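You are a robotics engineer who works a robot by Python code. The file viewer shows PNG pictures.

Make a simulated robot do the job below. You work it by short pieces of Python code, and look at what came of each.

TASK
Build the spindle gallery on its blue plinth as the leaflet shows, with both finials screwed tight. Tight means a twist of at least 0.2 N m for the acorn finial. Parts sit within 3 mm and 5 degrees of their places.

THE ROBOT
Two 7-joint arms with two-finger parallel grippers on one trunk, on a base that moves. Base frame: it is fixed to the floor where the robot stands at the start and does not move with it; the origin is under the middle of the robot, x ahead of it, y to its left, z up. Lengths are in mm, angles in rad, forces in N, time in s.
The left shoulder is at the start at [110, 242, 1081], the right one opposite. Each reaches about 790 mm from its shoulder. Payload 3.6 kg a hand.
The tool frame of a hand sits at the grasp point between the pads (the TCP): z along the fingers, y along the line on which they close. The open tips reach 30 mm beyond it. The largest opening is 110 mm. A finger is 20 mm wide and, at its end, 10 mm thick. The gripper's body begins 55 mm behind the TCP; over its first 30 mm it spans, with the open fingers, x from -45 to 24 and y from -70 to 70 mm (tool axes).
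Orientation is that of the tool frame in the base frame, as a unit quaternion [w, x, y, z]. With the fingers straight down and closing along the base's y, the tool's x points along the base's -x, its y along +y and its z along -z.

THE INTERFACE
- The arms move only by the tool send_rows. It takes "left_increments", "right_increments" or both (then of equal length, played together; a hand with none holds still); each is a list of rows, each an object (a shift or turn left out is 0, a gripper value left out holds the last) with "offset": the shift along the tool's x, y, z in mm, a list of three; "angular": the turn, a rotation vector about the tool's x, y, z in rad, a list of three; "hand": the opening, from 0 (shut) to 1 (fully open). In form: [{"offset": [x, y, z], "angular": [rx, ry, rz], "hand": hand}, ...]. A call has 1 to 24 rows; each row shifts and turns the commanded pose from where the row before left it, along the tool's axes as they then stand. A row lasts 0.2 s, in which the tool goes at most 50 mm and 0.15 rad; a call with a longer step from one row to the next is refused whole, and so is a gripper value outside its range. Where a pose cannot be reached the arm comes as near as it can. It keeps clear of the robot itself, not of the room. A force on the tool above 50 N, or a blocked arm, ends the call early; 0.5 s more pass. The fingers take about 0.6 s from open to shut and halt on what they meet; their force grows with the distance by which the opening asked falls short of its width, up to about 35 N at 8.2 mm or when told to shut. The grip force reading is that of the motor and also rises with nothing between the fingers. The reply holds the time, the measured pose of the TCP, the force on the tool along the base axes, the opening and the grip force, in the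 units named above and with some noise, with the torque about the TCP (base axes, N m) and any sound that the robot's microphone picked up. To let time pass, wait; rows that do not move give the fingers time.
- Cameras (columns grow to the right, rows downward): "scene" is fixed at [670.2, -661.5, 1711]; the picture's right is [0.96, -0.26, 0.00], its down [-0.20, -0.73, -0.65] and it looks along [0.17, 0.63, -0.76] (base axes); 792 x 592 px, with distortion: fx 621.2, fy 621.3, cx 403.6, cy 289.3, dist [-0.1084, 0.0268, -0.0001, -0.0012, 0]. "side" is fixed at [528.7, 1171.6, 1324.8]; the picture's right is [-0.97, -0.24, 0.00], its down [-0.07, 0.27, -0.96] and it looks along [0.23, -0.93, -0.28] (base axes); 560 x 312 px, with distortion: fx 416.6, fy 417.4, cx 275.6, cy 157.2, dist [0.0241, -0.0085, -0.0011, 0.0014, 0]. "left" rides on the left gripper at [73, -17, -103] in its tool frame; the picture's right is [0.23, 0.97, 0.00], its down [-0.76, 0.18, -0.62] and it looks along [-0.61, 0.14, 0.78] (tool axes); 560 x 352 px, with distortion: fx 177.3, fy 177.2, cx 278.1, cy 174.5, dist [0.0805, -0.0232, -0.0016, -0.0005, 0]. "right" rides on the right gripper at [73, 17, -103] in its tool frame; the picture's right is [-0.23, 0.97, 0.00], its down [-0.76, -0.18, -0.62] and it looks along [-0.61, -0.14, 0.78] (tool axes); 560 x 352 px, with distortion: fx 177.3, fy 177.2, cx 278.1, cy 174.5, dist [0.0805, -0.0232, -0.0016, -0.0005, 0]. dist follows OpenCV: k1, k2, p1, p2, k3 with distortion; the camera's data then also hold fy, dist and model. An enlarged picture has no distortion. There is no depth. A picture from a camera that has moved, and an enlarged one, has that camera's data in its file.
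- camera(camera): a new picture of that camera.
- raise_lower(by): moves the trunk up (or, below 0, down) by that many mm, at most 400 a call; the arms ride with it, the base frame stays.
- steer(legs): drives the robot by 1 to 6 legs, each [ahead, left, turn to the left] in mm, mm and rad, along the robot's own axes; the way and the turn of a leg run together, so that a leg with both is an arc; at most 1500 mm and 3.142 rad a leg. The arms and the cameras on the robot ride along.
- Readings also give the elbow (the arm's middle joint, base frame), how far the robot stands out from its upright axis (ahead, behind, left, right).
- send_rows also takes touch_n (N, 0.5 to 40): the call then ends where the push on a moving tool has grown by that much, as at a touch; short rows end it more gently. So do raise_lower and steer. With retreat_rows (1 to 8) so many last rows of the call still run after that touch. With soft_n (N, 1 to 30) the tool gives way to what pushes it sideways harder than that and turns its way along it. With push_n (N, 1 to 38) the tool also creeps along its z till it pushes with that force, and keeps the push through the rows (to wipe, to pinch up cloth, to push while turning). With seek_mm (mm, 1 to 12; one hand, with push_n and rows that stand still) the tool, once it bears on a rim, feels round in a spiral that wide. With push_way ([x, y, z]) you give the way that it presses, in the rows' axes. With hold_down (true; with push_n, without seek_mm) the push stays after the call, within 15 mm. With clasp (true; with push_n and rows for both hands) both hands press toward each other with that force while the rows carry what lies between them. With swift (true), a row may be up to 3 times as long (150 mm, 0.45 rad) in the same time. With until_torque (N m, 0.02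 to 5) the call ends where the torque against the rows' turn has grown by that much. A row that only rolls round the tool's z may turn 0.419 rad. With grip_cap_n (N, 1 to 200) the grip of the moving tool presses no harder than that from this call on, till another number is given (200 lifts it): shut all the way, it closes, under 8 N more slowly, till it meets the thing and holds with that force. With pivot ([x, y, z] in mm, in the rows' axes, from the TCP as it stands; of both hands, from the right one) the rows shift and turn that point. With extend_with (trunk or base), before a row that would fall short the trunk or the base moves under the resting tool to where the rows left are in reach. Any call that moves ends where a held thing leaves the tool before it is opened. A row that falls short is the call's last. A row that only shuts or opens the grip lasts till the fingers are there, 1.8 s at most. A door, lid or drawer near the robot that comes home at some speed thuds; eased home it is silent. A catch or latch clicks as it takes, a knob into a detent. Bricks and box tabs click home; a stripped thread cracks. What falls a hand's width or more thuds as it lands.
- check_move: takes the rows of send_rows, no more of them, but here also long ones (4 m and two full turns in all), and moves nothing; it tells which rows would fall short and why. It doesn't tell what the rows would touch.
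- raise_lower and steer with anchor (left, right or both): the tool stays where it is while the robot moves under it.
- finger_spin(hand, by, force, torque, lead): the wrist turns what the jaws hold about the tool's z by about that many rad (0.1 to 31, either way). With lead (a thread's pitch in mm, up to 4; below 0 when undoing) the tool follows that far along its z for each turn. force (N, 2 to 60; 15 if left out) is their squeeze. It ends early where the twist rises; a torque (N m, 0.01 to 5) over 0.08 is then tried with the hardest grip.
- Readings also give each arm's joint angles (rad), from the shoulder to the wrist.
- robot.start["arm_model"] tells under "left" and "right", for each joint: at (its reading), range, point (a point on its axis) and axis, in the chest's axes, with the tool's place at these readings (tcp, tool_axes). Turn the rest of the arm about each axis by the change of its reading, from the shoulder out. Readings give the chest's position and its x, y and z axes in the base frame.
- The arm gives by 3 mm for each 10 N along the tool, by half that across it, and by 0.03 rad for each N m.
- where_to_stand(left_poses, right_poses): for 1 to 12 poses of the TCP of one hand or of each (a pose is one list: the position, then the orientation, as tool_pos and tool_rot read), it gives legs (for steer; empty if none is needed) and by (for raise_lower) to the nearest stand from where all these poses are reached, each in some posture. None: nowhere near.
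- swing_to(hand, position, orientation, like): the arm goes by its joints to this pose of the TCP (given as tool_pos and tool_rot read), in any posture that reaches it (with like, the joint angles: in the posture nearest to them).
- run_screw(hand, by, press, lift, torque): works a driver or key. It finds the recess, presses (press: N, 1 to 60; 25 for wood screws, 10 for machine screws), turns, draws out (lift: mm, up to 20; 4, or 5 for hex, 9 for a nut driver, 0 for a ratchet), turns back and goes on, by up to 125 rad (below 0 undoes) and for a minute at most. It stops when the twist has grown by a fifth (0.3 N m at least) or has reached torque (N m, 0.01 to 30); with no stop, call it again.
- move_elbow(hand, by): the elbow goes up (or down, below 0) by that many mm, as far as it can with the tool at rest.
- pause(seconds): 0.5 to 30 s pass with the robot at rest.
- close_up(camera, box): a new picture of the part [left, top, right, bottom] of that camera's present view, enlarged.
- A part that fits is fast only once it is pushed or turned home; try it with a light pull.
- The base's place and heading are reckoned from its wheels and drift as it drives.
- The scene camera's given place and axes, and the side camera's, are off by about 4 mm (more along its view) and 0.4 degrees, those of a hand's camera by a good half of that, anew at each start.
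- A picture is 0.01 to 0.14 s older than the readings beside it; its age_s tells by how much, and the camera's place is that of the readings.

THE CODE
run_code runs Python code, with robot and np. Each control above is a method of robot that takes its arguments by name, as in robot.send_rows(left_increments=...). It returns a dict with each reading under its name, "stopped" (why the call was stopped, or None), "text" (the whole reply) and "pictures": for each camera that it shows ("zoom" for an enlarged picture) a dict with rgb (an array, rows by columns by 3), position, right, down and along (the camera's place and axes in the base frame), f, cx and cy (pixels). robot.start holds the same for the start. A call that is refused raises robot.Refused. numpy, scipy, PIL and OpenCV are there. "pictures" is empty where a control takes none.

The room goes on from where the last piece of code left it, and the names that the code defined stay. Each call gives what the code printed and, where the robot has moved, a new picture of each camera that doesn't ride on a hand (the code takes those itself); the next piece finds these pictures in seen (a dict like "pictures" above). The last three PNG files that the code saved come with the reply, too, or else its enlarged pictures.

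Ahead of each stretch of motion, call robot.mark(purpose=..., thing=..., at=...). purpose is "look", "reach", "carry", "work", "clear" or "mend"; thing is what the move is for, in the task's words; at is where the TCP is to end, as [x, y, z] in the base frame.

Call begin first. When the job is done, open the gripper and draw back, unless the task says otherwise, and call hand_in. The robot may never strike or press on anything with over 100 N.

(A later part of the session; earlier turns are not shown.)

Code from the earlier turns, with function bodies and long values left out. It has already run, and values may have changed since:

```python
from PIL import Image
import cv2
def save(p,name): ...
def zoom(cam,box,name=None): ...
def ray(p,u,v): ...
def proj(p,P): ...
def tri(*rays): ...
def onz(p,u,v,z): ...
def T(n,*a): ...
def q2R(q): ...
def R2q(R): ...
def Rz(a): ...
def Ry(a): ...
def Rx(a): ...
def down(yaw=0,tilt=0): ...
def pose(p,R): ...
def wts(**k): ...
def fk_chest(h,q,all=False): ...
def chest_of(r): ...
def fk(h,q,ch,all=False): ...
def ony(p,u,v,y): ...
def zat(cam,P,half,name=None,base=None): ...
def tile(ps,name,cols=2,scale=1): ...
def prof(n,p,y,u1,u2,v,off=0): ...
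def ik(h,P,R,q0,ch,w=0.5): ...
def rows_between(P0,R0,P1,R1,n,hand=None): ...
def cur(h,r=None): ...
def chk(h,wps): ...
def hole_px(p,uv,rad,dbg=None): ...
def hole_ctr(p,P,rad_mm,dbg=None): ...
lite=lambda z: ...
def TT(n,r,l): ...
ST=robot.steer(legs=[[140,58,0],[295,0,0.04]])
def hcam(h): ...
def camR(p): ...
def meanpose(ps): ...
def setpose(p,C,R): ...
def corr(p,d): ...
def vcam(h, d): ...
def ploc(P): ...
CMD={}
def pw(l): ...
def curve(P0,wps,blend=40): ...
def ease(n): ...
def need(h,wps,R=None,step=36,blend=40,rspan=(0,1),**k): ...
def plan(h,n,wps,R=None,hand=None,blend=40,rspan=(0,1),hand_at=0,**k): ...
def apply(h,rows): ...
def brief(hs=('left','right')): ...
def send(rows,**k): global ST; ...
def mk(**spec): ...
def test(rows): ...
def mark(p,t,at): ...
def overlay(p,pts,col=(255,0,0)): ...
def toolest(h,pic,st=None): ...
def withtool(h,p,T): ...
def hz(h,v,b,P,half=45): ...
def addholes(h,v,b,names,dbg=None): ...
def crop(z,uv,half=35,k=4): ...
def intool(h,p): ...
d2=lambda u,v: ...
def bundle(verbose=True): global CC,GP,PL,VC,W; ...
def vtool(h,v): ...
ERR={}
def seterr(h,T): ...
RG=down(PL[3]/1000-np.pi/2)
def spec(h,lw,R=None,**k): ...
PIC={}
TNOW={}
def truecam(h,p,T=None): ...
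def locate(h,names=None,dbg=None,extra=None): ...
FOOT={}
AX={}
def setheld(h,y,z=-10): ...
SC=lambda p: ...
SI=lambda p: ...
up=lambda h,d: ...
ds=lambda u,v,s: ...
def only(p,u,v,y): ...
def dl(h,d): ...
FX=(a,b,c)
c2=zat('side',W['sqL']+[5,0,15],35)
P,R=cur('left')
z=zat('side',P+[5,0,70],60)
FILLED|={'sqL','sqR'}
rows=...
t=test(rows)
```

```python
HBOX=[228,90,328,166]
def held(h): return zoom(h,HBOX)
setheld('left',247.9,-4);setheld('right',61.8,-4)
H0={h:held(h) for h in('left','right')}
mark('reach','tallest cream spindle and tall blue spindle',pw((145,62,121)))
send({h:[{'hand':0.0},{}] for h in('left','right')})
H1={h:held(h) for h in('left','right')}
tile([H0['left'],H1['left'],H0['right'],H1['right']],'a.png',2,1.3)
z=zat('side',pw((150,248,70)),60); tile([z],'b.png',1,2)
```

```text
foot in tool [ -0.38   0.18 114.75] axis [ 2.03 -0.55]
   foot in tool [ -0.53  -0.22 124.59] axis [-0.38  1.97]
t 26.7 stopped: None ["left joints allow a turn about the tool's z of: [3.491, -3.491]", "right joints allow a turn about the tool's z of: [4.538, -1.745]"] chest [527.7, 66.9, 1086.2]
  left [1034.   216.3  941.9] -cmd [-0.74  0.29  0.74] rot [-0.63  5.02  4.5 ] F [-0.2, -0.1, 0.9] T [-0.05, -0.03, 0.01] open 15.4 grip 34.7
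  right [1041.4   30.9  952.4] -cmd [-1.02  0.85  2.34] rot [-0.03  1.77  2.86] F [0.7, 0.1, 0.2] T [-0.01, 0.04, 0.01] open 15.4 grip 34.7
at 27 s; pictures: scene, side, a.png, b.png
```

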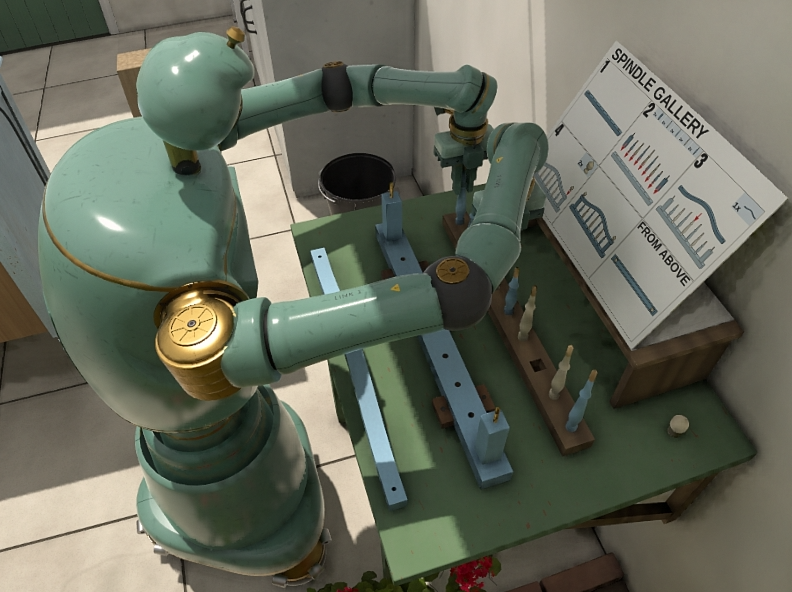

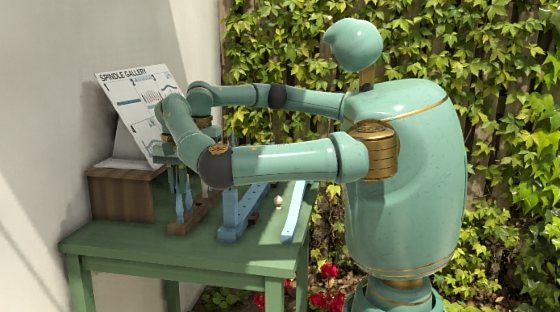

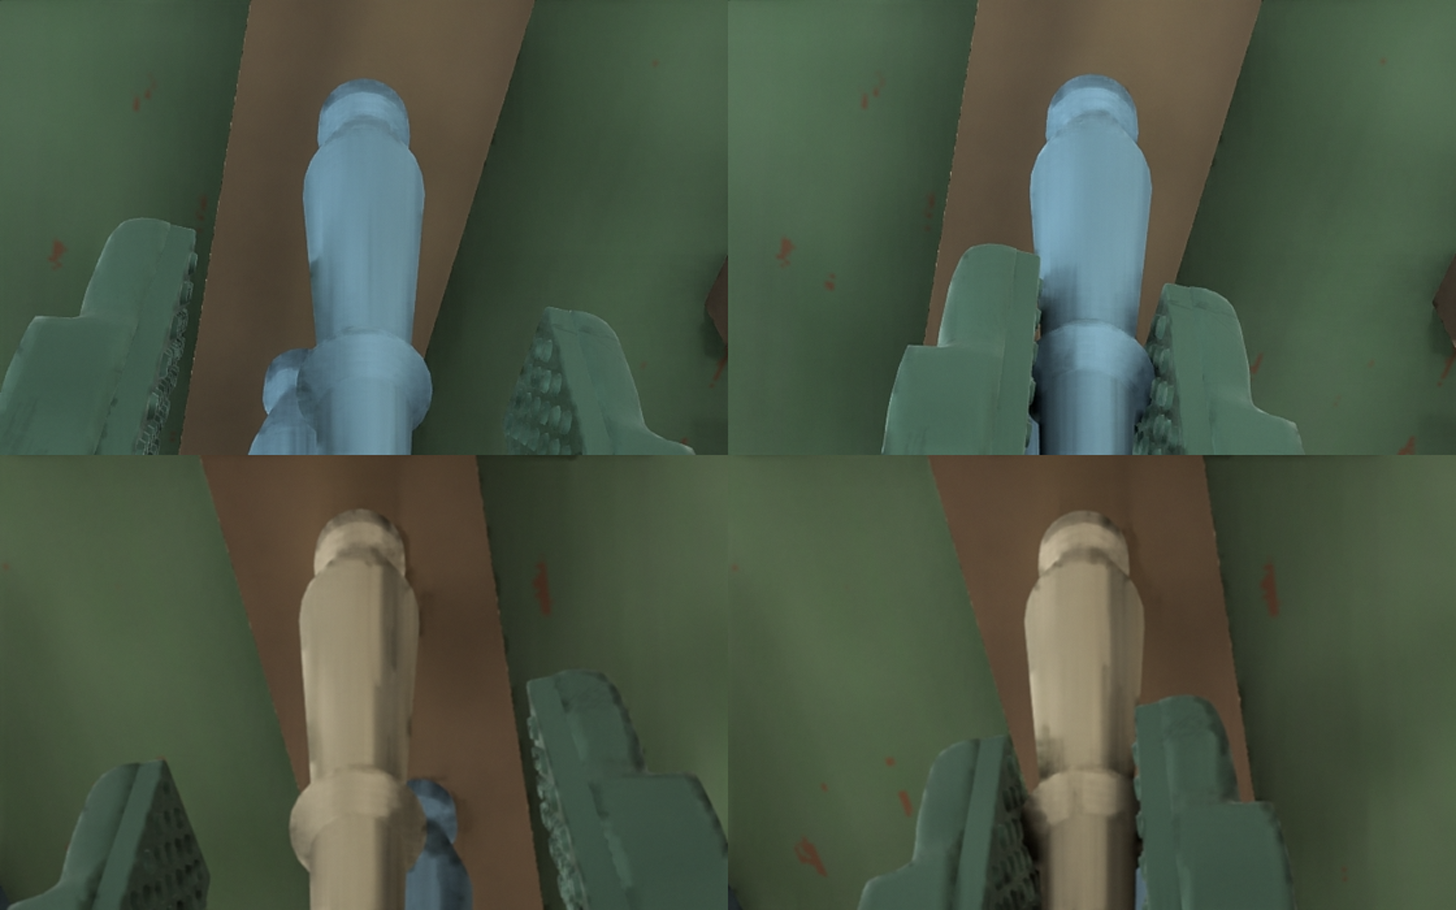

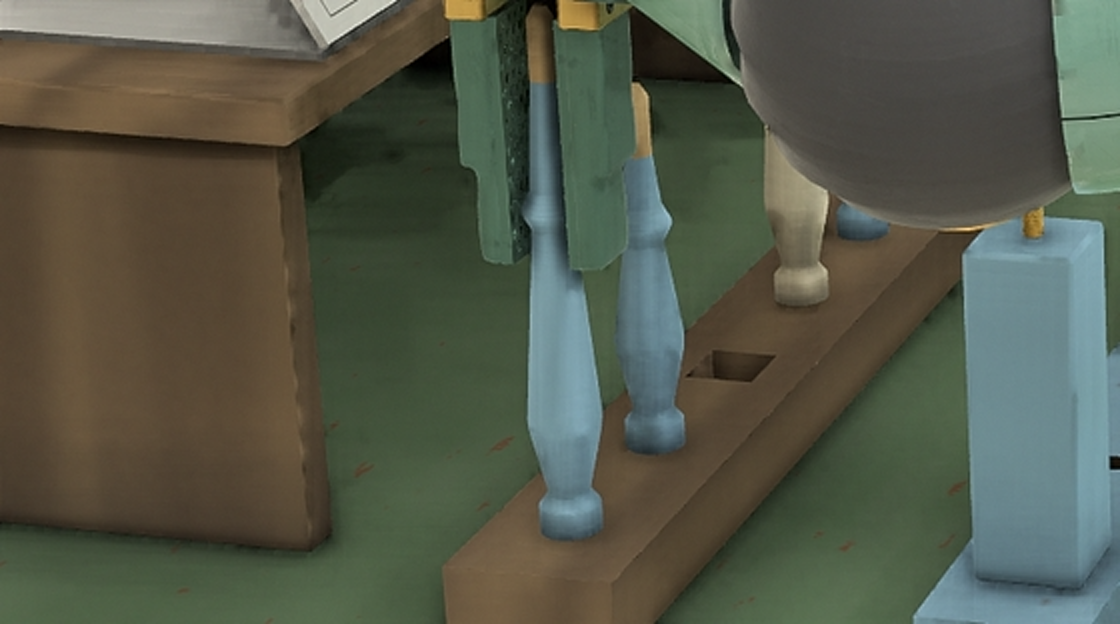

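```python
HY={'h1':180,'h2':120,'h3':60,'h4':0,'h5':-60,'h6':-120,'h7':-180}
def carry_spec(h,y0,hole,hov=26):
    dy=HY[hole]-y0
    return dict(wps=[dl(h,(0,0,42)),dl(h,(-40,dy*.12,42)),dl(h,(-105,dy*.88,42)),dl(h,(-145,dy,42)),dl(h,(-145,dy,4+hov))],blend=[17,30,30,12],step=30)
def lift_rows(): return [{'offset':[0,0,-d]} for d in (4,9,11)]
def carry_rows(h,y0,hole,other=None):
    s=carry_spec(h,y0,hole); keep={k:list(v) for k,v in CMD.items()}; apply(h,lift_rows()); n=need(h,**s)
    if other: n=max(n,need(other[0],**other[1])-3)
    rows={h:lift_rows()+plan(h,n,**s)}
    if other: rows[other[0]]=plan(other[0],n+3,**other[1])
    CMD.update(keep); return rows
def circ(im,p,C,ax,r,col,s=1):
    ax=np.array(ax,float); e1=np.cross(ax,[1,0.3,0]);e1/=np.linalg.norm(e1);e2=np.cross(ax,e1);t=np.linspace(0,2*np.pi,24,endpoint=False)[:,None]
    for u,v in proj(p,C+r*(np.cos(t)*e1+np.sin(t)*e2)): cv2.circle(im,(int(((u+.5)*s-.5)*16),int(((v+.5)*s-.5)*16)),14,col,-1,cv2.LINE_AA,4)
def up_(p,s): return cv2.resize(np.asarray(p['rgb']).astype(np.uint8),None,fx=s,fy=s,interpolation=cv2.INTER_CUBIC)
def show_hover(h,hole):
    global HV
    P,R=TNOW[h]; F=P+R@FOOT[h]; A=R@AX[h]; print('predicted foot - hole',ploc(F)-ploc(W[hole]))
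    o='left' if h=='right' else 'right'
    HV=[truecam(h,held(h)),SC(zat('scene',W[hole]+[-5,0,15],50)),SI(zat('side',W[hole]+[5,0,15],35))]; ims=[]
    for p in HV:
        s=round(11*np.linalg.norm(F-p['position'])/p['f']*2)/2; im=up_(p,s); circ(im,p,F,A,9,(255,0,0),s); circ(im,p,F-A*TEN,A,5,(255,255,0),s); circ(im,p,W[hole],[0,0,1],5.2,(0,255,0),s)
        u,v=(proj(p,W[hole]+[0,0,18])*s).astype(int); im=np.pad(im,((400,400),(400,400),(0,0))); ims.append(im[v+100:v+700,u+200:u+600])
    tile(ims,'a.png',3)
TEN=16
rows=carry_rows('right',61.8,'h4'); t=test(rows);print(len(rows['right']),t)
if t.startswith('every'):
    mark('carry','tallest cream spindle',pw((0,0,125))); send(rows); locate('right'); show_hover('right','h4'); tile([H1['right'],HV[0]],'b.png',2,1.3)
```

```text
12 every row is in reach
t 29.7 stopped: None ["right joints allow a turn about the tool's z of: [4.363, -2.094]"] chest [526.6, 67.5, 1086.1]
  right [898.7 -37.1 980.2] -cmd [-1.21  0.2   0.14] rot [-0.03  1.77  2.86] F [0.6, 0.3, -0.5] T [0.01, -0.03, 0.03] open 15.4 grip 34.9
right view 11 ['h3'] res max 0.0 corr [-0.26 -0.07 -0.02  0.11 -0.4  -0.05] 
   local [  0.07  -0.09 149.26] -cmd [-2.02 -0.39 -0.14] rot [ 0.09 -0.8   5.22]
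predicted foot - hole [-0.05 -0.62 24.67]
at 30 s; pictures: scene, side, a.png, b.png
```

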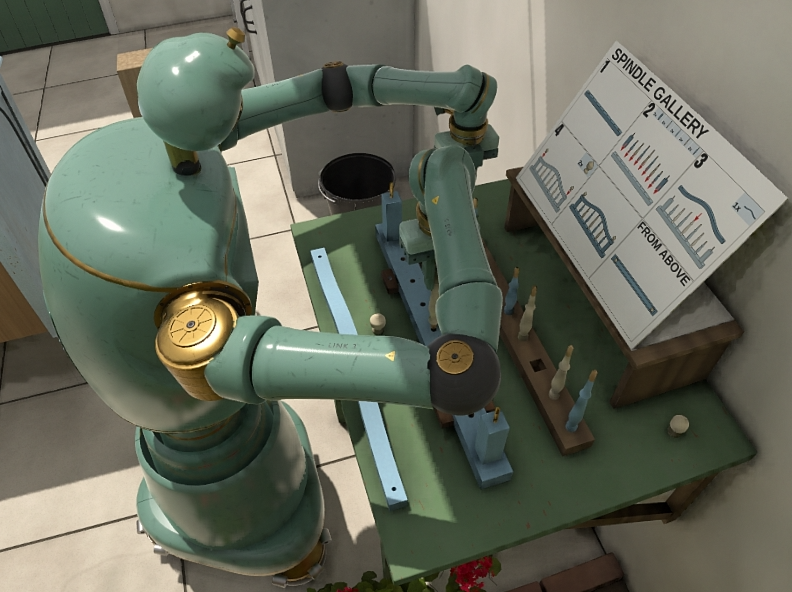

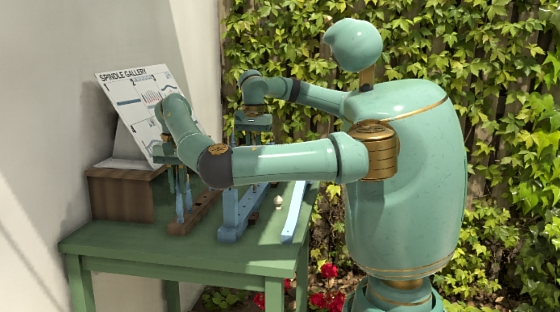

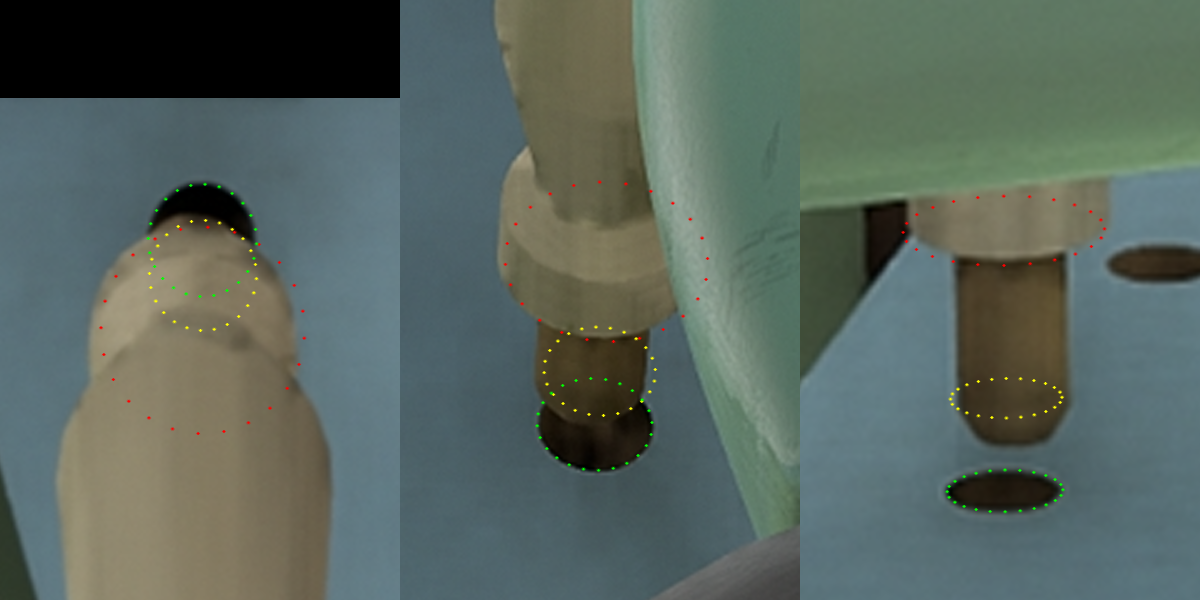

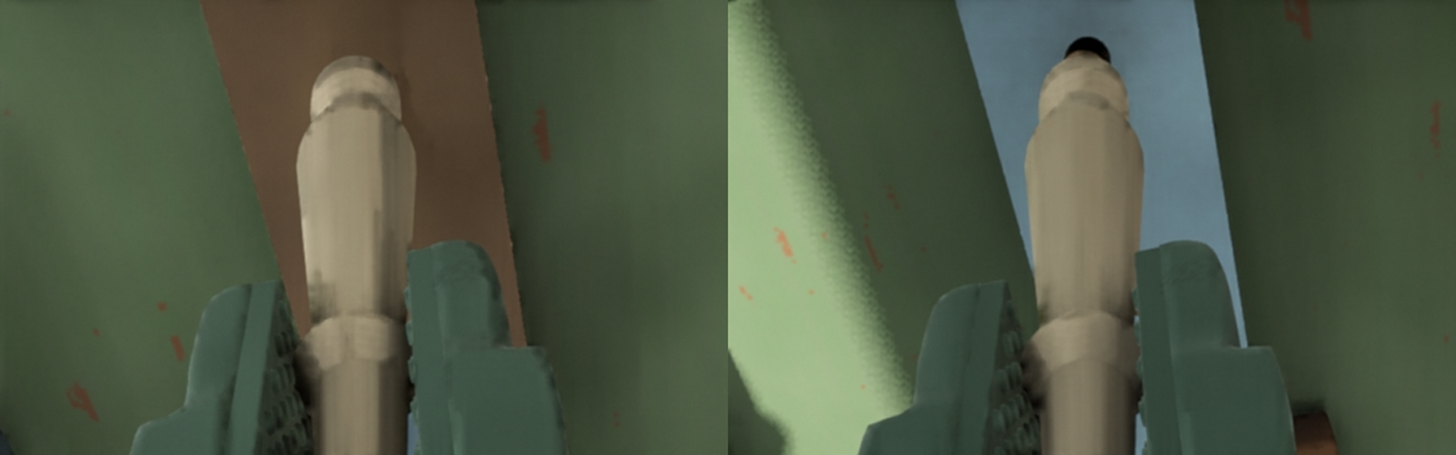

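```python
def insert(cs,name):
    h0=list(cs)[0]; mark('carry',name,dl(h0,cs[h0]))
    send({h:plan(h,5,[dl(h,(c[0],c[1],-3)),dl(h,c)],blend=1) for h,c in cs.items()},touch_n=9)
insert({'right':(.7,.3,-26.3)},'tallest cream spindle'); locate('right'); show_hover('right','h4')
```

```text
t 31.4 stopped: None ["right joints allow a turn about the tool's z of: [4.363, -2.269]"] chest [526.5, 67.4, 1086.2]
  right [899.  -35.7 955.9] -cmd [-1.6   1.27  2.14] rot [-2.8  -1.12  2.86] F [0.8, 0.0, 0.8] T [-0.06, -0.06, 0.0] open 15.4 grip 35.1
right view 12 ['h3'] res max 0.1 corr [-0.8  -0.71 -0.08  0.84 -0.85 -0.43] 
   local [  0.89   1.25 124.63] -cmd [-1.95  0.66  1.53] rot [-3.37 -2.02  5.32]
predicted foot - hole [0.9  0.29 0.05]
at 31 s; pictures: scene, side, a.png
```

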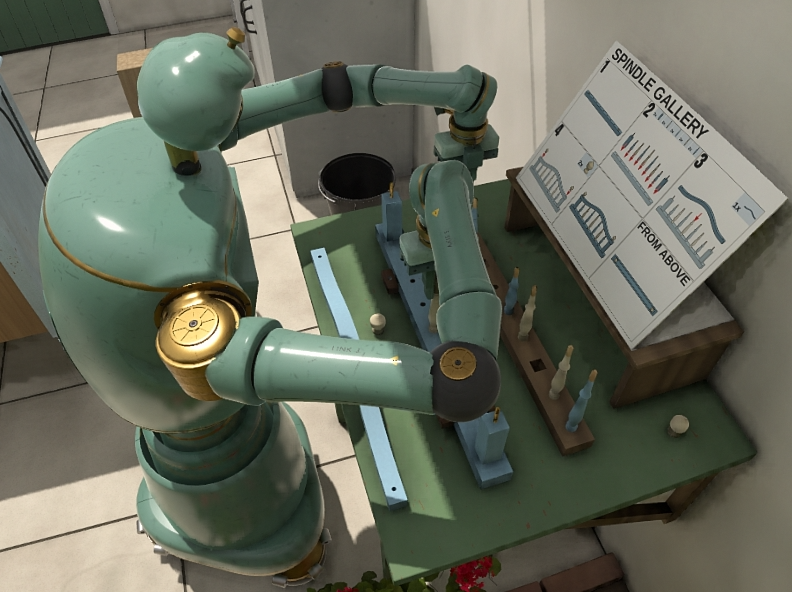

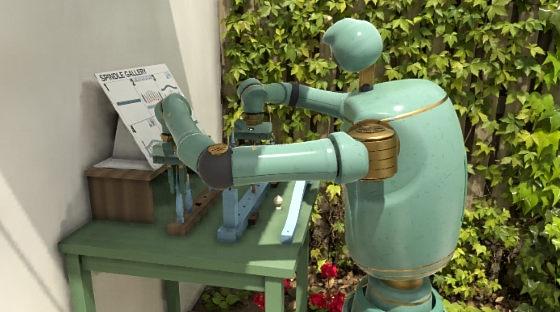

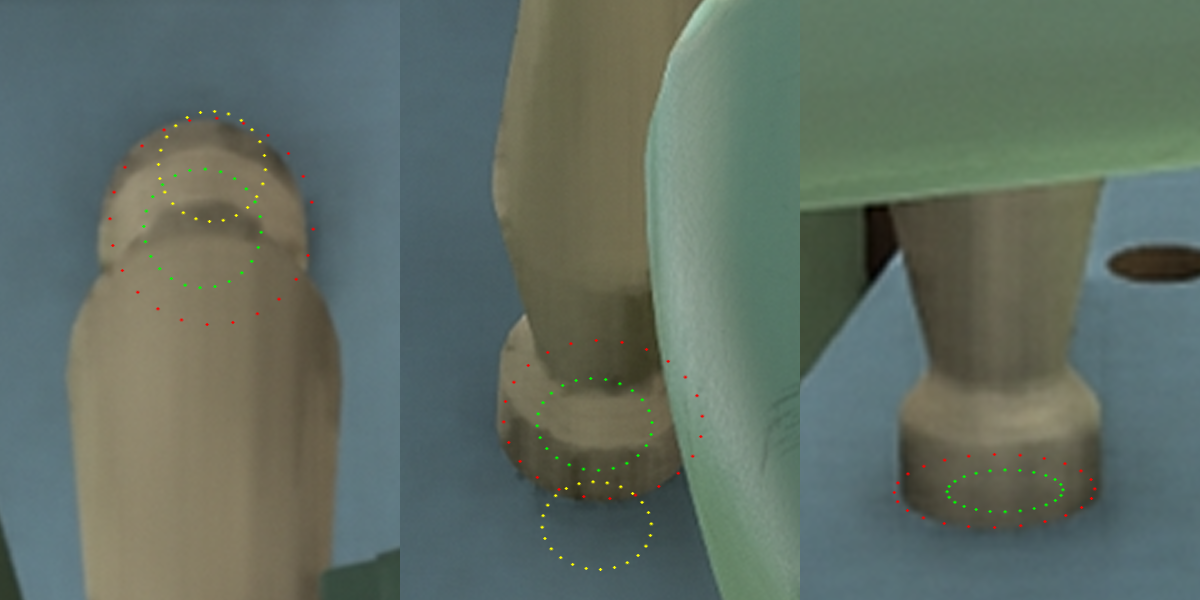

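```python
def release(hs,name):
    mark('clear',name,CMD[hs[0]][0]); send({h:[{'hand':42/110}] for h in hs})
release(['right'],'tallest cream spindle'); FILLED.add('h4')
ERR['right']=(np.array([-2.3,0.,1.4]),ERR['right'][1])
rows=carry_rows('left',247.9,'h3',other=('right',spec('right',[(0.8,0,222),(145,-248,215),(145,-247.9,111)],blend=[28,28],step=45))); t=test(rows);print(len(rows['right']),t)
if t.startswith('every'):
    mark('carry','tall blue spindle',pw((0,60,115))); send(rows); locate('right'); locate('left'); show_hover('left','h3'); H0['right']=held('right'); tile([H1['left'],HV[0],H0['right'],overlay(truecam('right',PIC['right']),W.values())],'b.png',2,1.3)
```

```text
t 32.2 stopped: None ["right joints allow a turn about the tool's z of: [4.363, -2.269]"] chest [526.6, 67.4, 1086.1]
  right [899.1 -35.9 955.7] -cmd [-1.5   1.07  1.94] rot [-2.8  -1.12  2.86] F [0.0, -0.2, -0.1] T [0.0, -0.03, 0.01] open 42.4 grip 0.1
14 every row is in reach
t 35.4 stopped: None ["left joints allow a turn about the tool's z of: [4.189, -2.967]", "right joints allow a turn about the tool's z of: [5.061, -1.222]"] chest [526.5, 67.3, 1086.2]
  left [895.4  21.3 970.6] -cmd [-1.69 -1.36 -0.56] rot [-0.63  5.02  4.5 ] F [0.5, 0.8, -0.1] T [-0.01, 0.01, 0.0] open 15.4 grip 35.2
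  right [1054.  -279.5  942.2] -cmd [-0.56  0.22  1.94] rot [-2.8  -1.12  2.86] F [-0.3, 0.3, -0.3] T [-0.02, 0.0, 0.01] open 42.4 grip 0.2
right view 13 ['h7'] res max 0.1 corr [-0.65 -0.34 -0.27  0.83 -0.48 -1.24] 
   local [ 145.42 -247.8   111.14] -cmd [-1.88  0.12  1.54] rot [-2.01 -2.22  6.21]
left view 14 ['h2'] res max 0.1 corr [-0.68  0.17 -0.04 -0.26 -0.92  0.12] 
   local [ -0.58  58.89 140.3 ] -cmd [-2.13 -1.43 -0.2 ] rot [0.44 2.26 1.74]
predicted foot - hole [-0.65 -1.43 25.55]
at 35 s; pictures: scene, side, a.png, b.png
```

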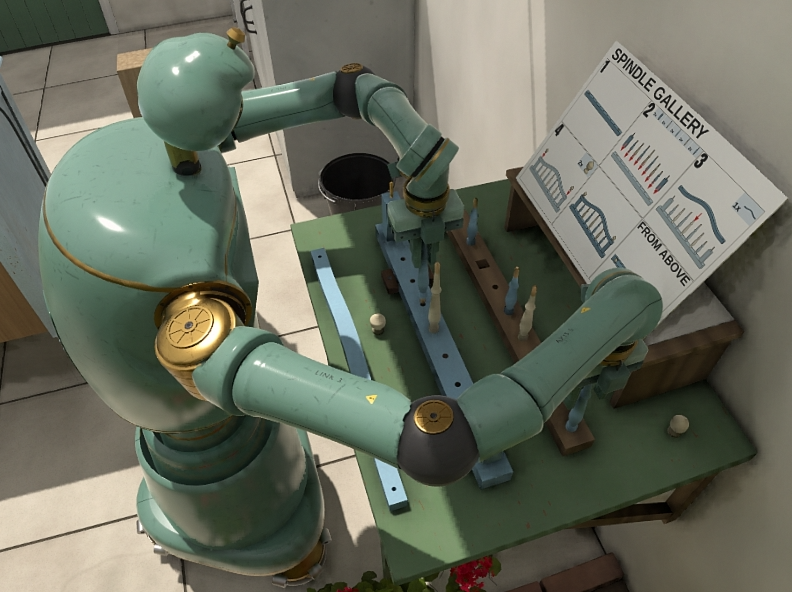

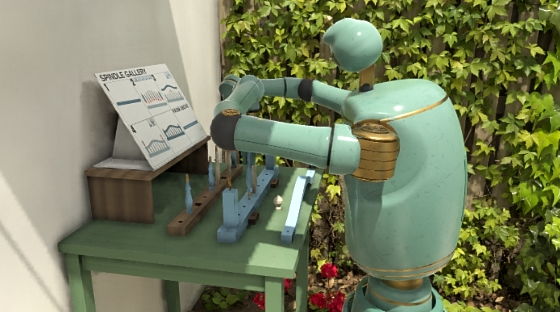

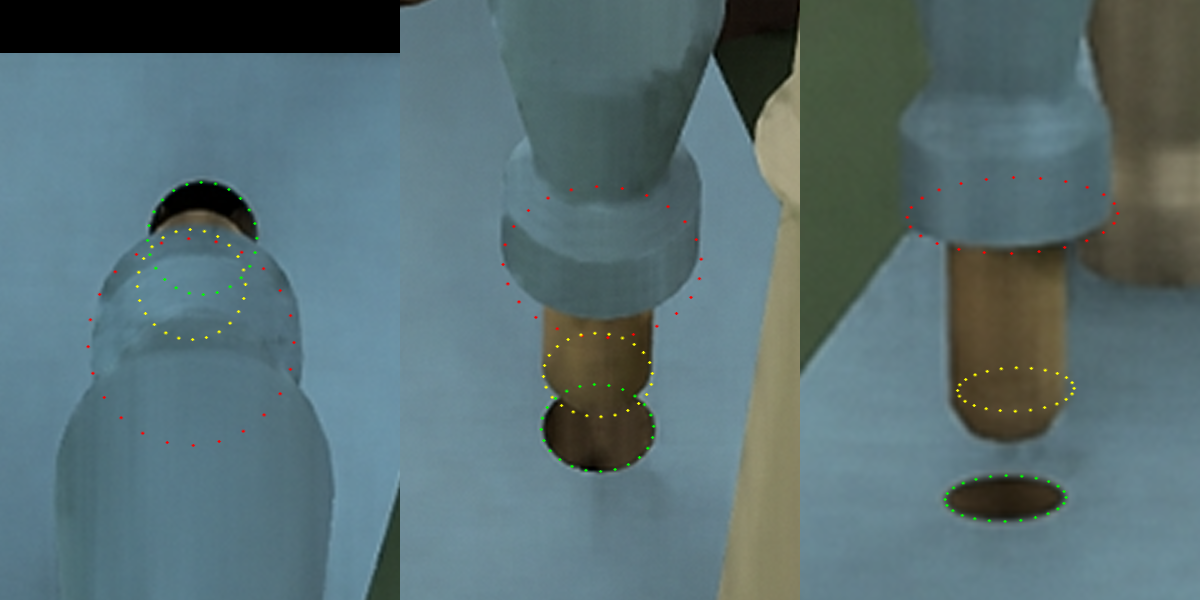

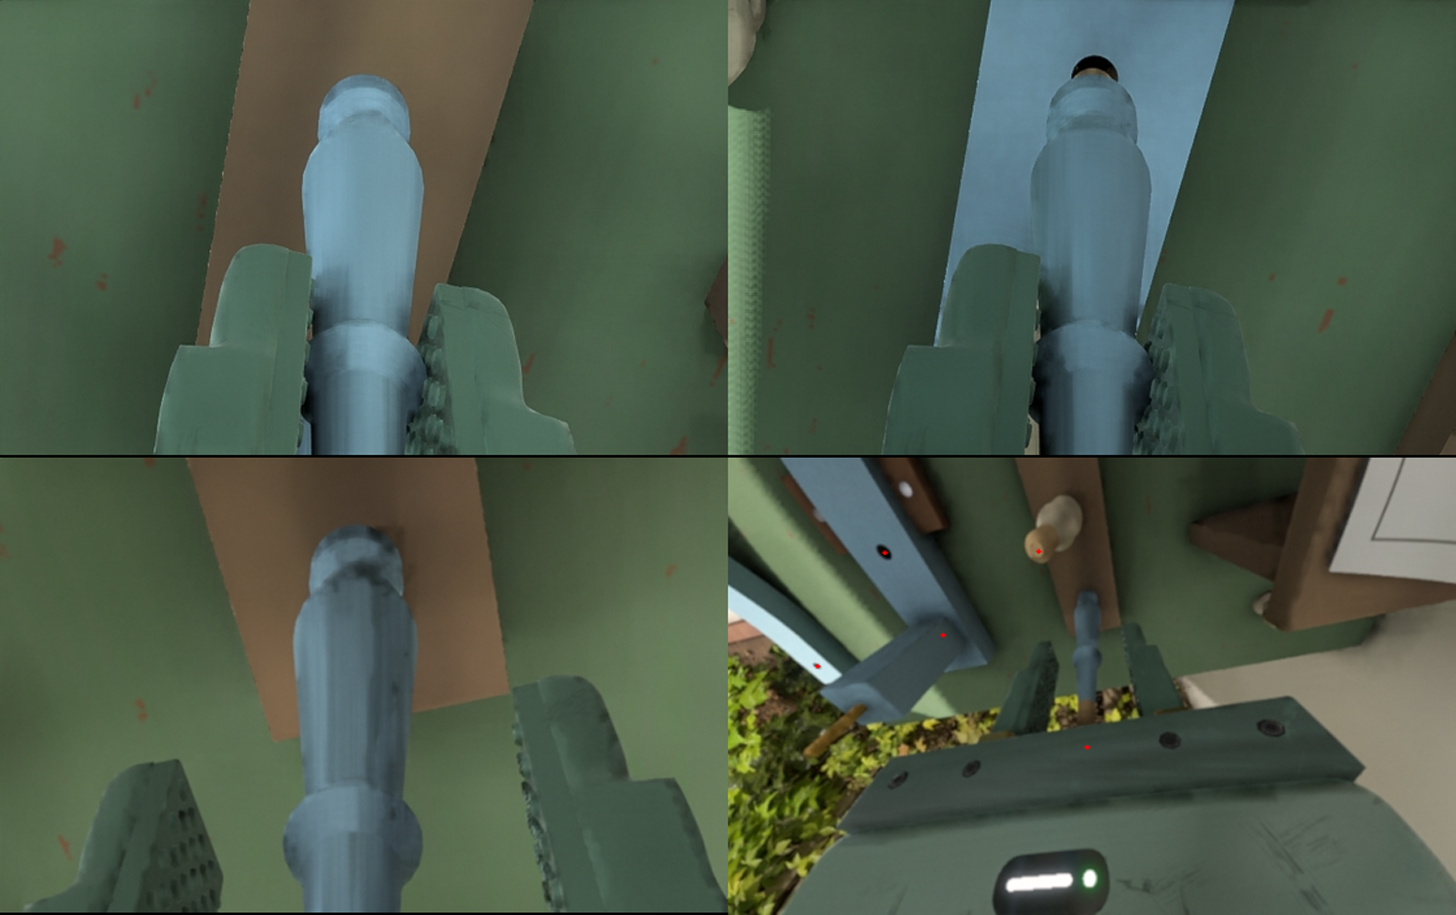

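```python
insert({'left':(0,.2,-27.5)},'tall blue spindle'); locate('left'); show_hover('left','h3')
def seated(h,hole):
    P,R=TNOW[h]; z=ploc(P+R@FOOT[h])[2]; return ST['stopped'] is None and abs(z)<1.6 and ST[h+'_force'][2]<7
if seated('left','h3'):
    mark('reach','second tall blue spindle',pw((145,-248,111)))
    send({'left':[{'hand':42/110},{}],'right':[{'hand':0.0,'offset':[0,-.6,0]},{}]}); FILLED.add('h3')
    if ST['right_grasp_force']<30: send({'right':[{},{}]})
    locate('right'); setheld('right',-247.9,-4); H1['right']=held('right'); tile([H0['right'],H1['right']],'b.png')
```

```text
t 37.0 stopped: None ["left joints allow a turn about the tool's z of: [4.189, -3.142]"] chest [526.7, 68.9, 1086.3]
  left [895.7  22.9 944.4] -cmd [-1.39  0.04  0.74] rot [-3.36 -0.68  1.66] F [-0.4, 0.4, 2.6] T [0.04, 0.03, -0.02] open 15.4 grip 35.3
left view 15 ['h2'] res max 0.1 corr [-0.7  -0.66  0.01  0.76 -0.79 -0.39] 
   local [ -0.56  59.78 114.26] -cmd [-2.15 -0.74  1.26] rot [-1.41 -3.3   0.59]
predicted foot - hole [-0.01 -0.78 -0.49]
t 37.8 stopped: None ["left joints allow a turn about the tool's z of: [4.189, -3.142]", "right joints allow a turn about the tool's z of: [5.061, -1.222]"] chest [527.1, 68.8, 1086.1]
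  left [895.2  22.7 943.9] -cmd [-1.89 -0.16  0.24] rot [-1.97  0.76  1.67] F [0.5, 0.0, -0.1] T [0.0, 0.0, -0.01] open 42.6 grip 0.1
  right [1051.9 -279.7  941.5] -cmd [-2.06  0.05  1.24] rot [-0.03  1.77  2.86] F [-0.6, 0.3, 0.2] T [-0.01, 0.03, 0.01] open 15.6 grip 35.3
right view 16 ['h7'] res max 0.1 corr [-0.55 -0.17 -0.13  0.41 -0.5  -0.96] 
   local [ 144.71 -247.8   110.98] -cmd [-2.    0.11  1.38] rot [-1.44 -0.3   6.64]
   foot in tool [  0.07   0.27 114.98] axis [-1.45  0.24]
at 38 s; pictures: scene, side, a.png, b.png
```

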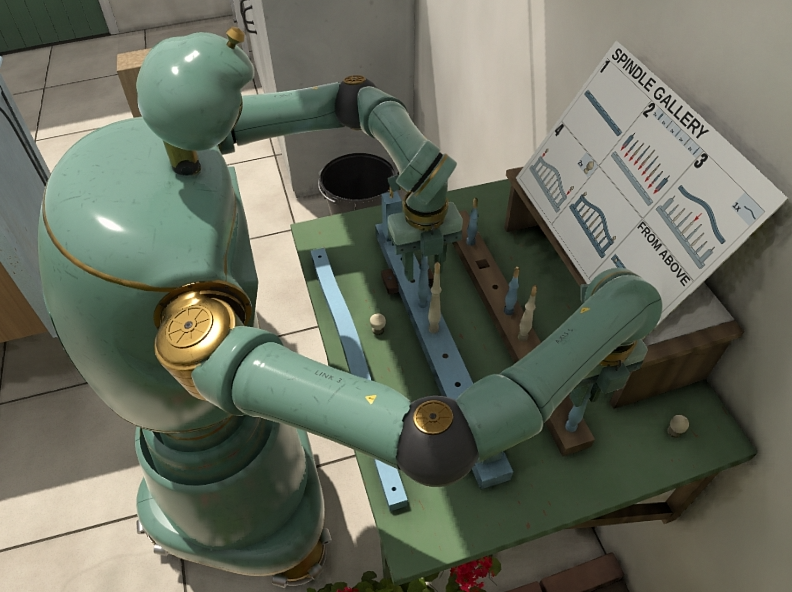

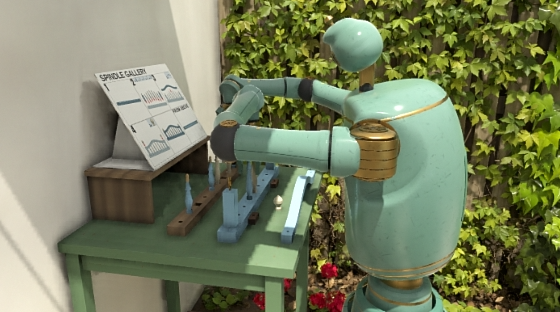

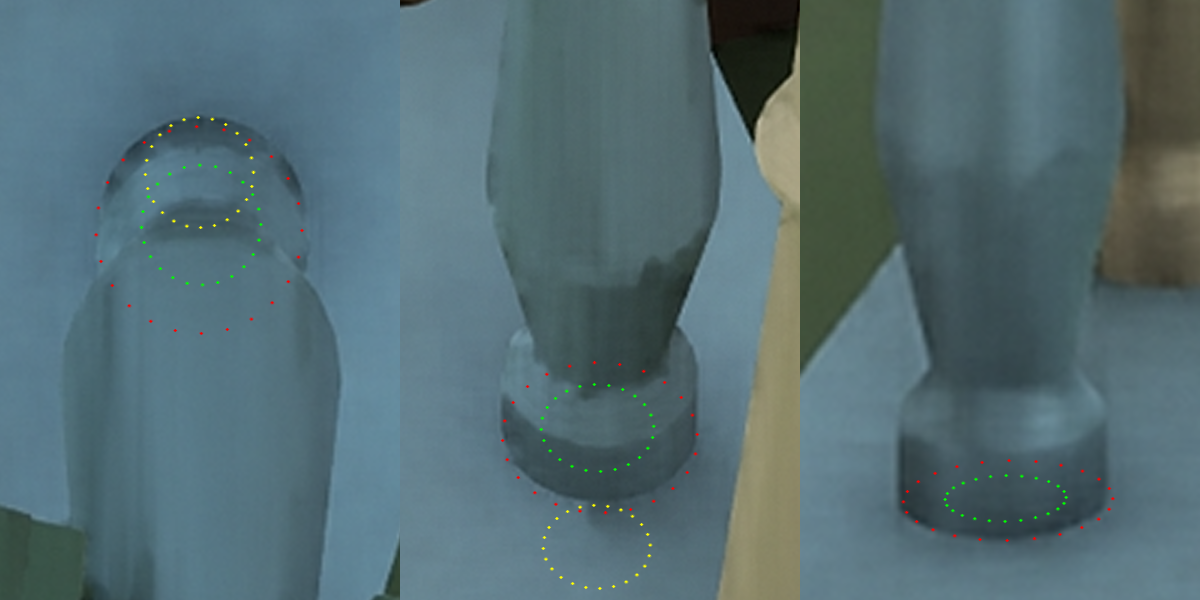

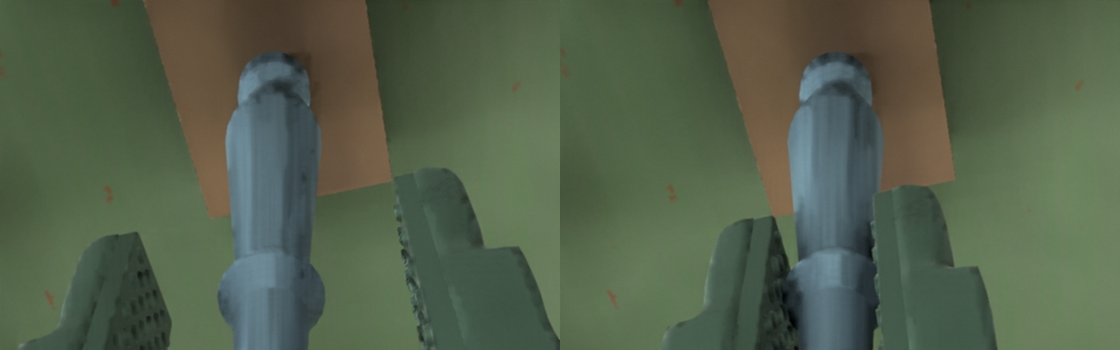

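```python
ERR['left']=(np.array([-1.7,-.3,.5]),ERR['left'][1])
rows=carry_rows('right',-247.9,'h5',other=('left',spec('left',[(0,60,212),(145,186,190),(145.1,185.8,80)],blend=[25,35],step=42))); t=test(rows);print(len(rows['right']),t)
if t.startswith('every'):
    mark('carry','second tall blue spindle',pw((0,-60,115))); send(rows); locate('left'); locate('right'); show_hover('right','h5'); H0['left']=held('left'); tile([H1['right'],HV[0],H0['left'],overlay(truecam('left',PIC['left']),W.values())],'b.png',2,1.3)
```

```text
14 every row is in reach
t 41.1 stopped: None ["left joints allow a turn about the tool's z of: [3.491, -3.491]", "right joints allow a turn about the tool's z of: [4.538, -2.094]"] chest [525.5, 67.4, 1086.1]
  right [900.4 -96.4 971. ] -cmd [-1.42  1.18  0.74] rot [-0.03  1.77  0.03] F [0.3, 0.1, 0.0] T [0.01, -0.02, -0.02] open 15.6 grip 35.0
  left [1035.1  154.3  909.2] -cmd [-2.23  0.34 -0.96] rot [-1.97  0.76  1.67] F [0.6, -0.4, -0.4] T [-0.02, 0.03, -0.02] open 42.6 grip 0.0
left view 17 ['h1', 'h2'] res max 0.2 corr [-0.72  0.52 -0.13 -0.22 -0.94 -0.99] 
   local [145.   186.1   78.96] -cmd [-1.81  0.   -0.54] rot [ 0.16 -3.05 -0.1 ]
right view 18 [] res max 0.0 corr [0. 0. 0. 0. 0. 0.] 
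   local [ -0.7  -59.03 140.65] -cmd [-2.44  0.97  1.05] rot [-0.37 -0.79  3.16]
predicted foot - hole [-0.34  1.   25.67]
at 41 s; pictures: scene, side, a.png, b.png
```

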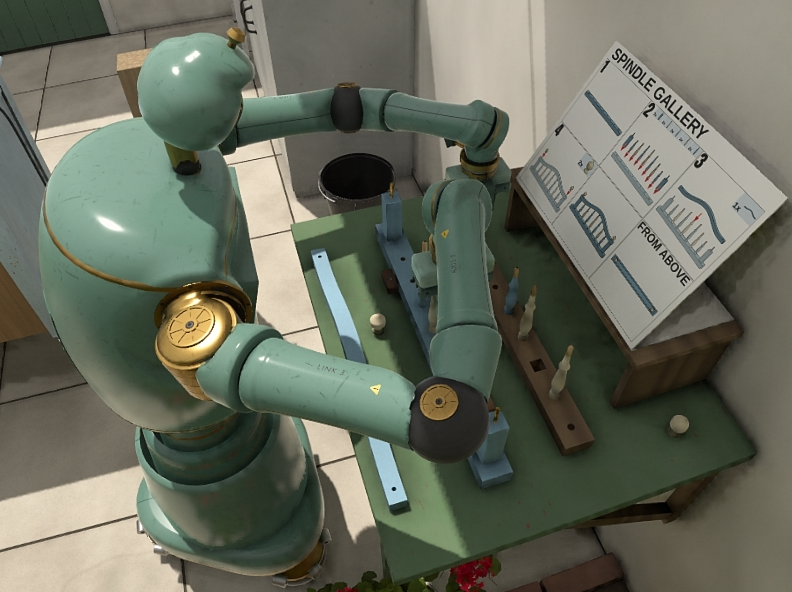

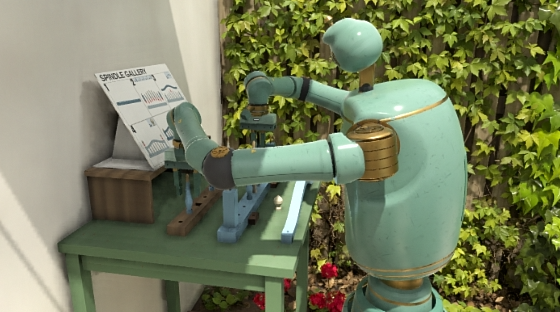

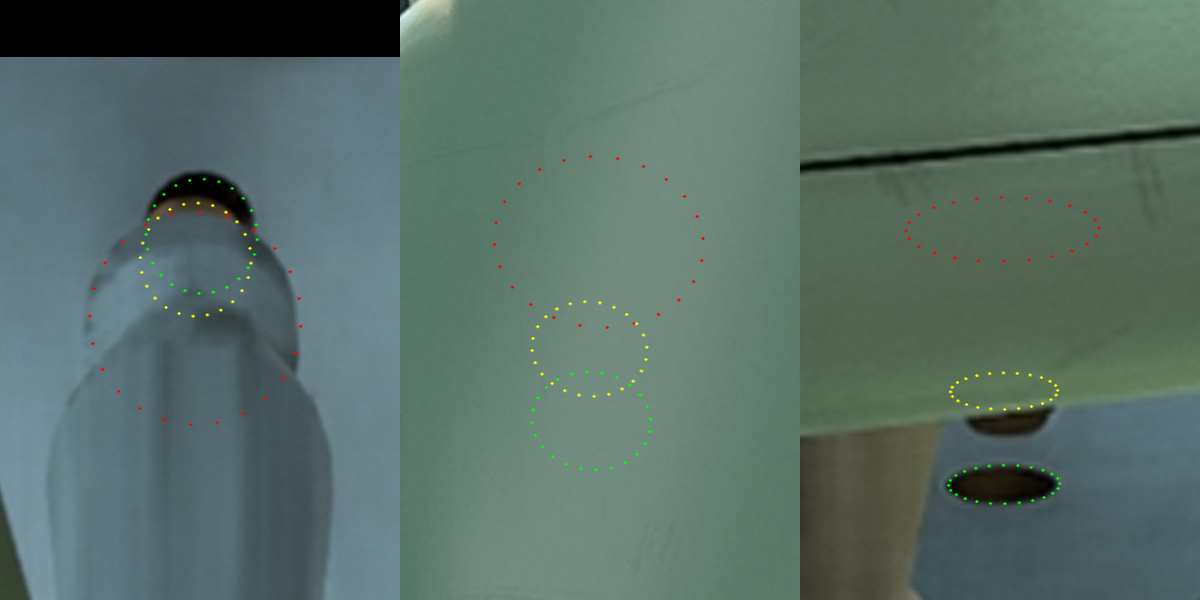

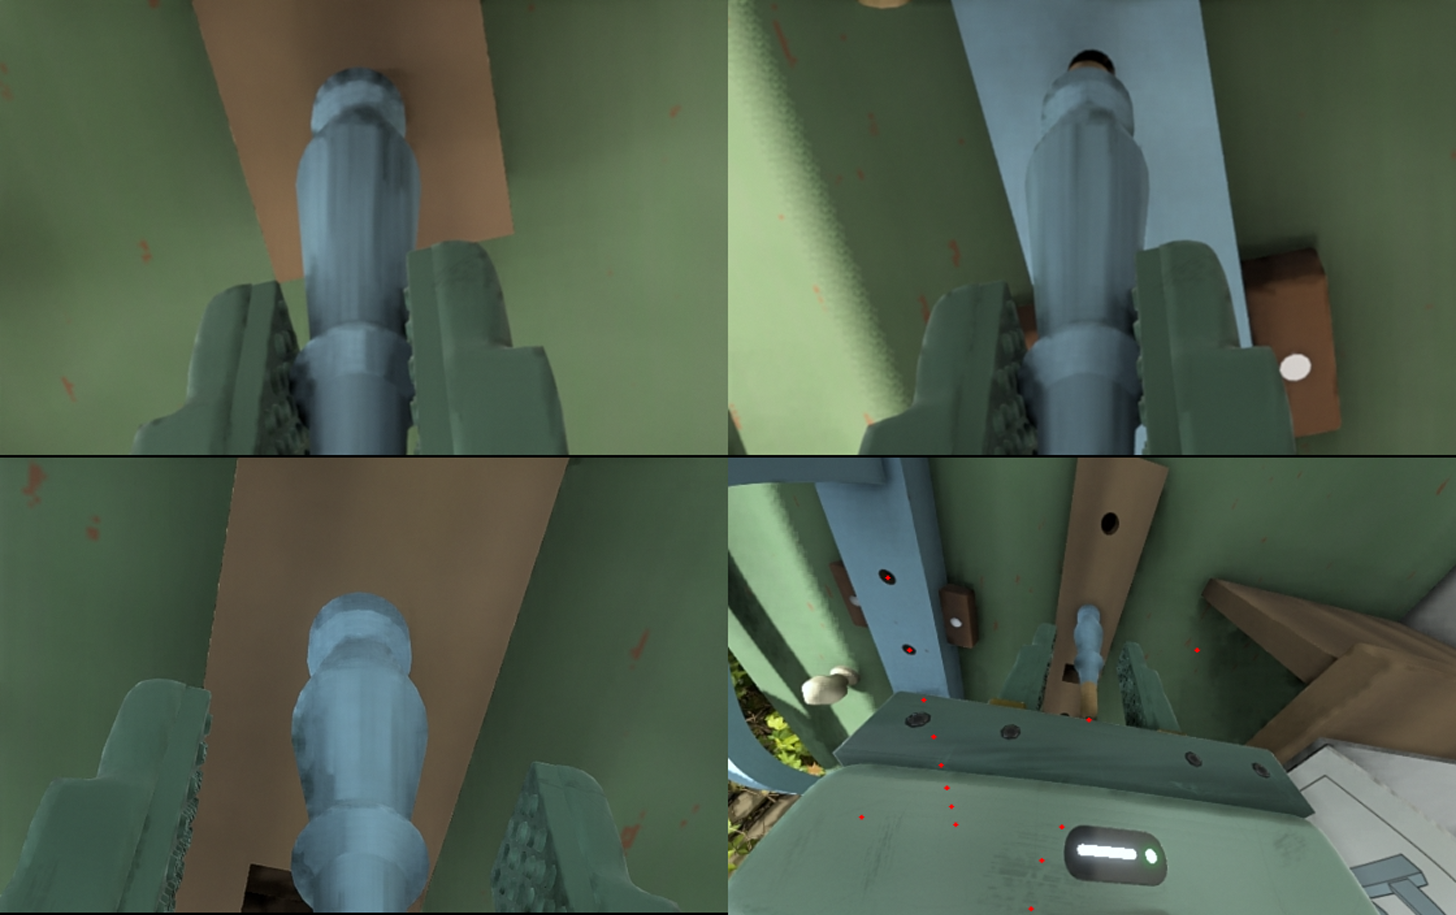

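```python
insert({'right':(.5,-.3,-27.2)},'second tall blue spindle'); locate('right'); show_hover('right','h5')
if seated('right','h5'):
    mark('reach','short blue spindle',pw((145,186,80)))
    send({'right':[{'hand':42/110},{}],'left':[{'hand':0.0,'offset':[0,-.4,0]},{}]}); FILLED.add('h5')
    if ST['left_grasp_force']<30: send({'left':[{},{}]})
    locate('left'); setheld('left',185.8,-4); H1['left']=held('left'); Image.open('a.png').save('c.png')
    rows=carry_rows('left',185.8,'h1',other=('right',spec('right',[(0,-59.3,212),(145,-186,200),(144.7,-185.9,92)],blend=[25,30],step=42))); t=test(rows);print(len(rows['right']),t)
    if t.startswith('every'):
        mark('carry','short blue spindle',pw((0,180,84))); send(rows); locate('right'); locate('left'); show_hover('left','h1'); H0['right']=held('right'); tile([H1['left'],HV[0],H0['right'],overlay(truecam('right',PIC['right']),W.values())],'b.png',2,1.3)
```

```text
t 42.7 stopped: None ["right joints allow a turn about the tool's z of: [4.363, -2.094]"] chest [525.1, 67.5, 1086.2]
  right [901.  -95.7 945.5] -cmd [-1.33  2.16  2.44] rot [-0.03  1.77  2.86] F [-0.2, 0.5, 2.6] T [0.08, 0.09, -0.02] open 15.6 grip 35.4
right view 19 [] res max 0.0 corr [0. 0. 0. 0. 0. 0.] 
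   local [  0.43 -58.21 114.02] -cmd [-1.85  2.11  1.62] rot [ 0.27 -0.    5.66]
predicted foot - hole [ 0.7   1.89 -0.96]
t 43.7 stopped: None ["left joints allow a turn about the tool's z of: [3.491, -3.491]", "right joints allow a turn about the tool's z of: [4.363, -2.094]"] chest [525.5, 67.4, 1086.1]
  right [900.9 -97.2 944.3] -cmd [-1.43  0.66  1.24] rot [-1.47  3.16  2.86] F [0.0, -0.3, -0.1] T [-0.01, -0.03, 0.02] open 42.7 grip 0.1
  left [1034.7  153.1  910.1] -cmd [-2.23 -0.85 -0.06] rot [-1.97  0.76  1.67] F [0.1, 0.2, 0.6] T [0.02, 0.0, 0.0] open 15.5 grip 34.5
left view 20 ['h1', 'h2'] res max 0.4 corr [-0.76 -0.32  0.04  0.21 -0.25 -0.27] 
   local [143.92 185.44  79.57] -cmd [-2.46 -0.69  0.07] rot [ 0.46 -2.71 -0.49]
   foot in tool [ 0.33  0.85 83.58] axis [0.36 2.73]
12 every row is in reach
t 46.5 stopped: None ["left joints allow a turn about the tool's z of: [4.189, -3.316]", "right joints allow a turn about the tool's z of: [4.887, -1.396]"] chest [525.2, 67.3, 1086.5]
  left [889.6 142.  940.1] -cmd [-2.67 -0.56 -0.06] rot [-1.97  0.76  1.67] F [-0.3, -0.9, -0.7] T [-0.02, 0.01, 0.04] open 15.5 grip 35.4
  right [1050.2 -217.6  922.7] -cmd [-1.67  0.18  1.44] rot [-1.47  3.16  0.03] F [-0.3, 0.9, -0.1] T [0.02, -0.03, 0.01] open 42.7 grip 0.2
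right view 21 ['h6', 'h7'] res max 0.4 corr [-0.22  0.12 -0.28  0.32  0.63 -1.39] 
   local [ 145.19 -185.9    91.64] -cmd [-1.81  0.02  1.04] rot [-0.35  1.25  4.54]
left view 22 [] res max 0.0 corr [0. 0. 0. 0. 0. 0.] 
   local [ -1.86 180.22 109.6 ] -cmd [-3.26 -0.15  0.11] rot [ 0.09 -2.49 -0.99]
predicted foot - hole [-0.8   0.53 26.03]
at 46 s; pictures: scene, side, c.png, a.png, b.png
```

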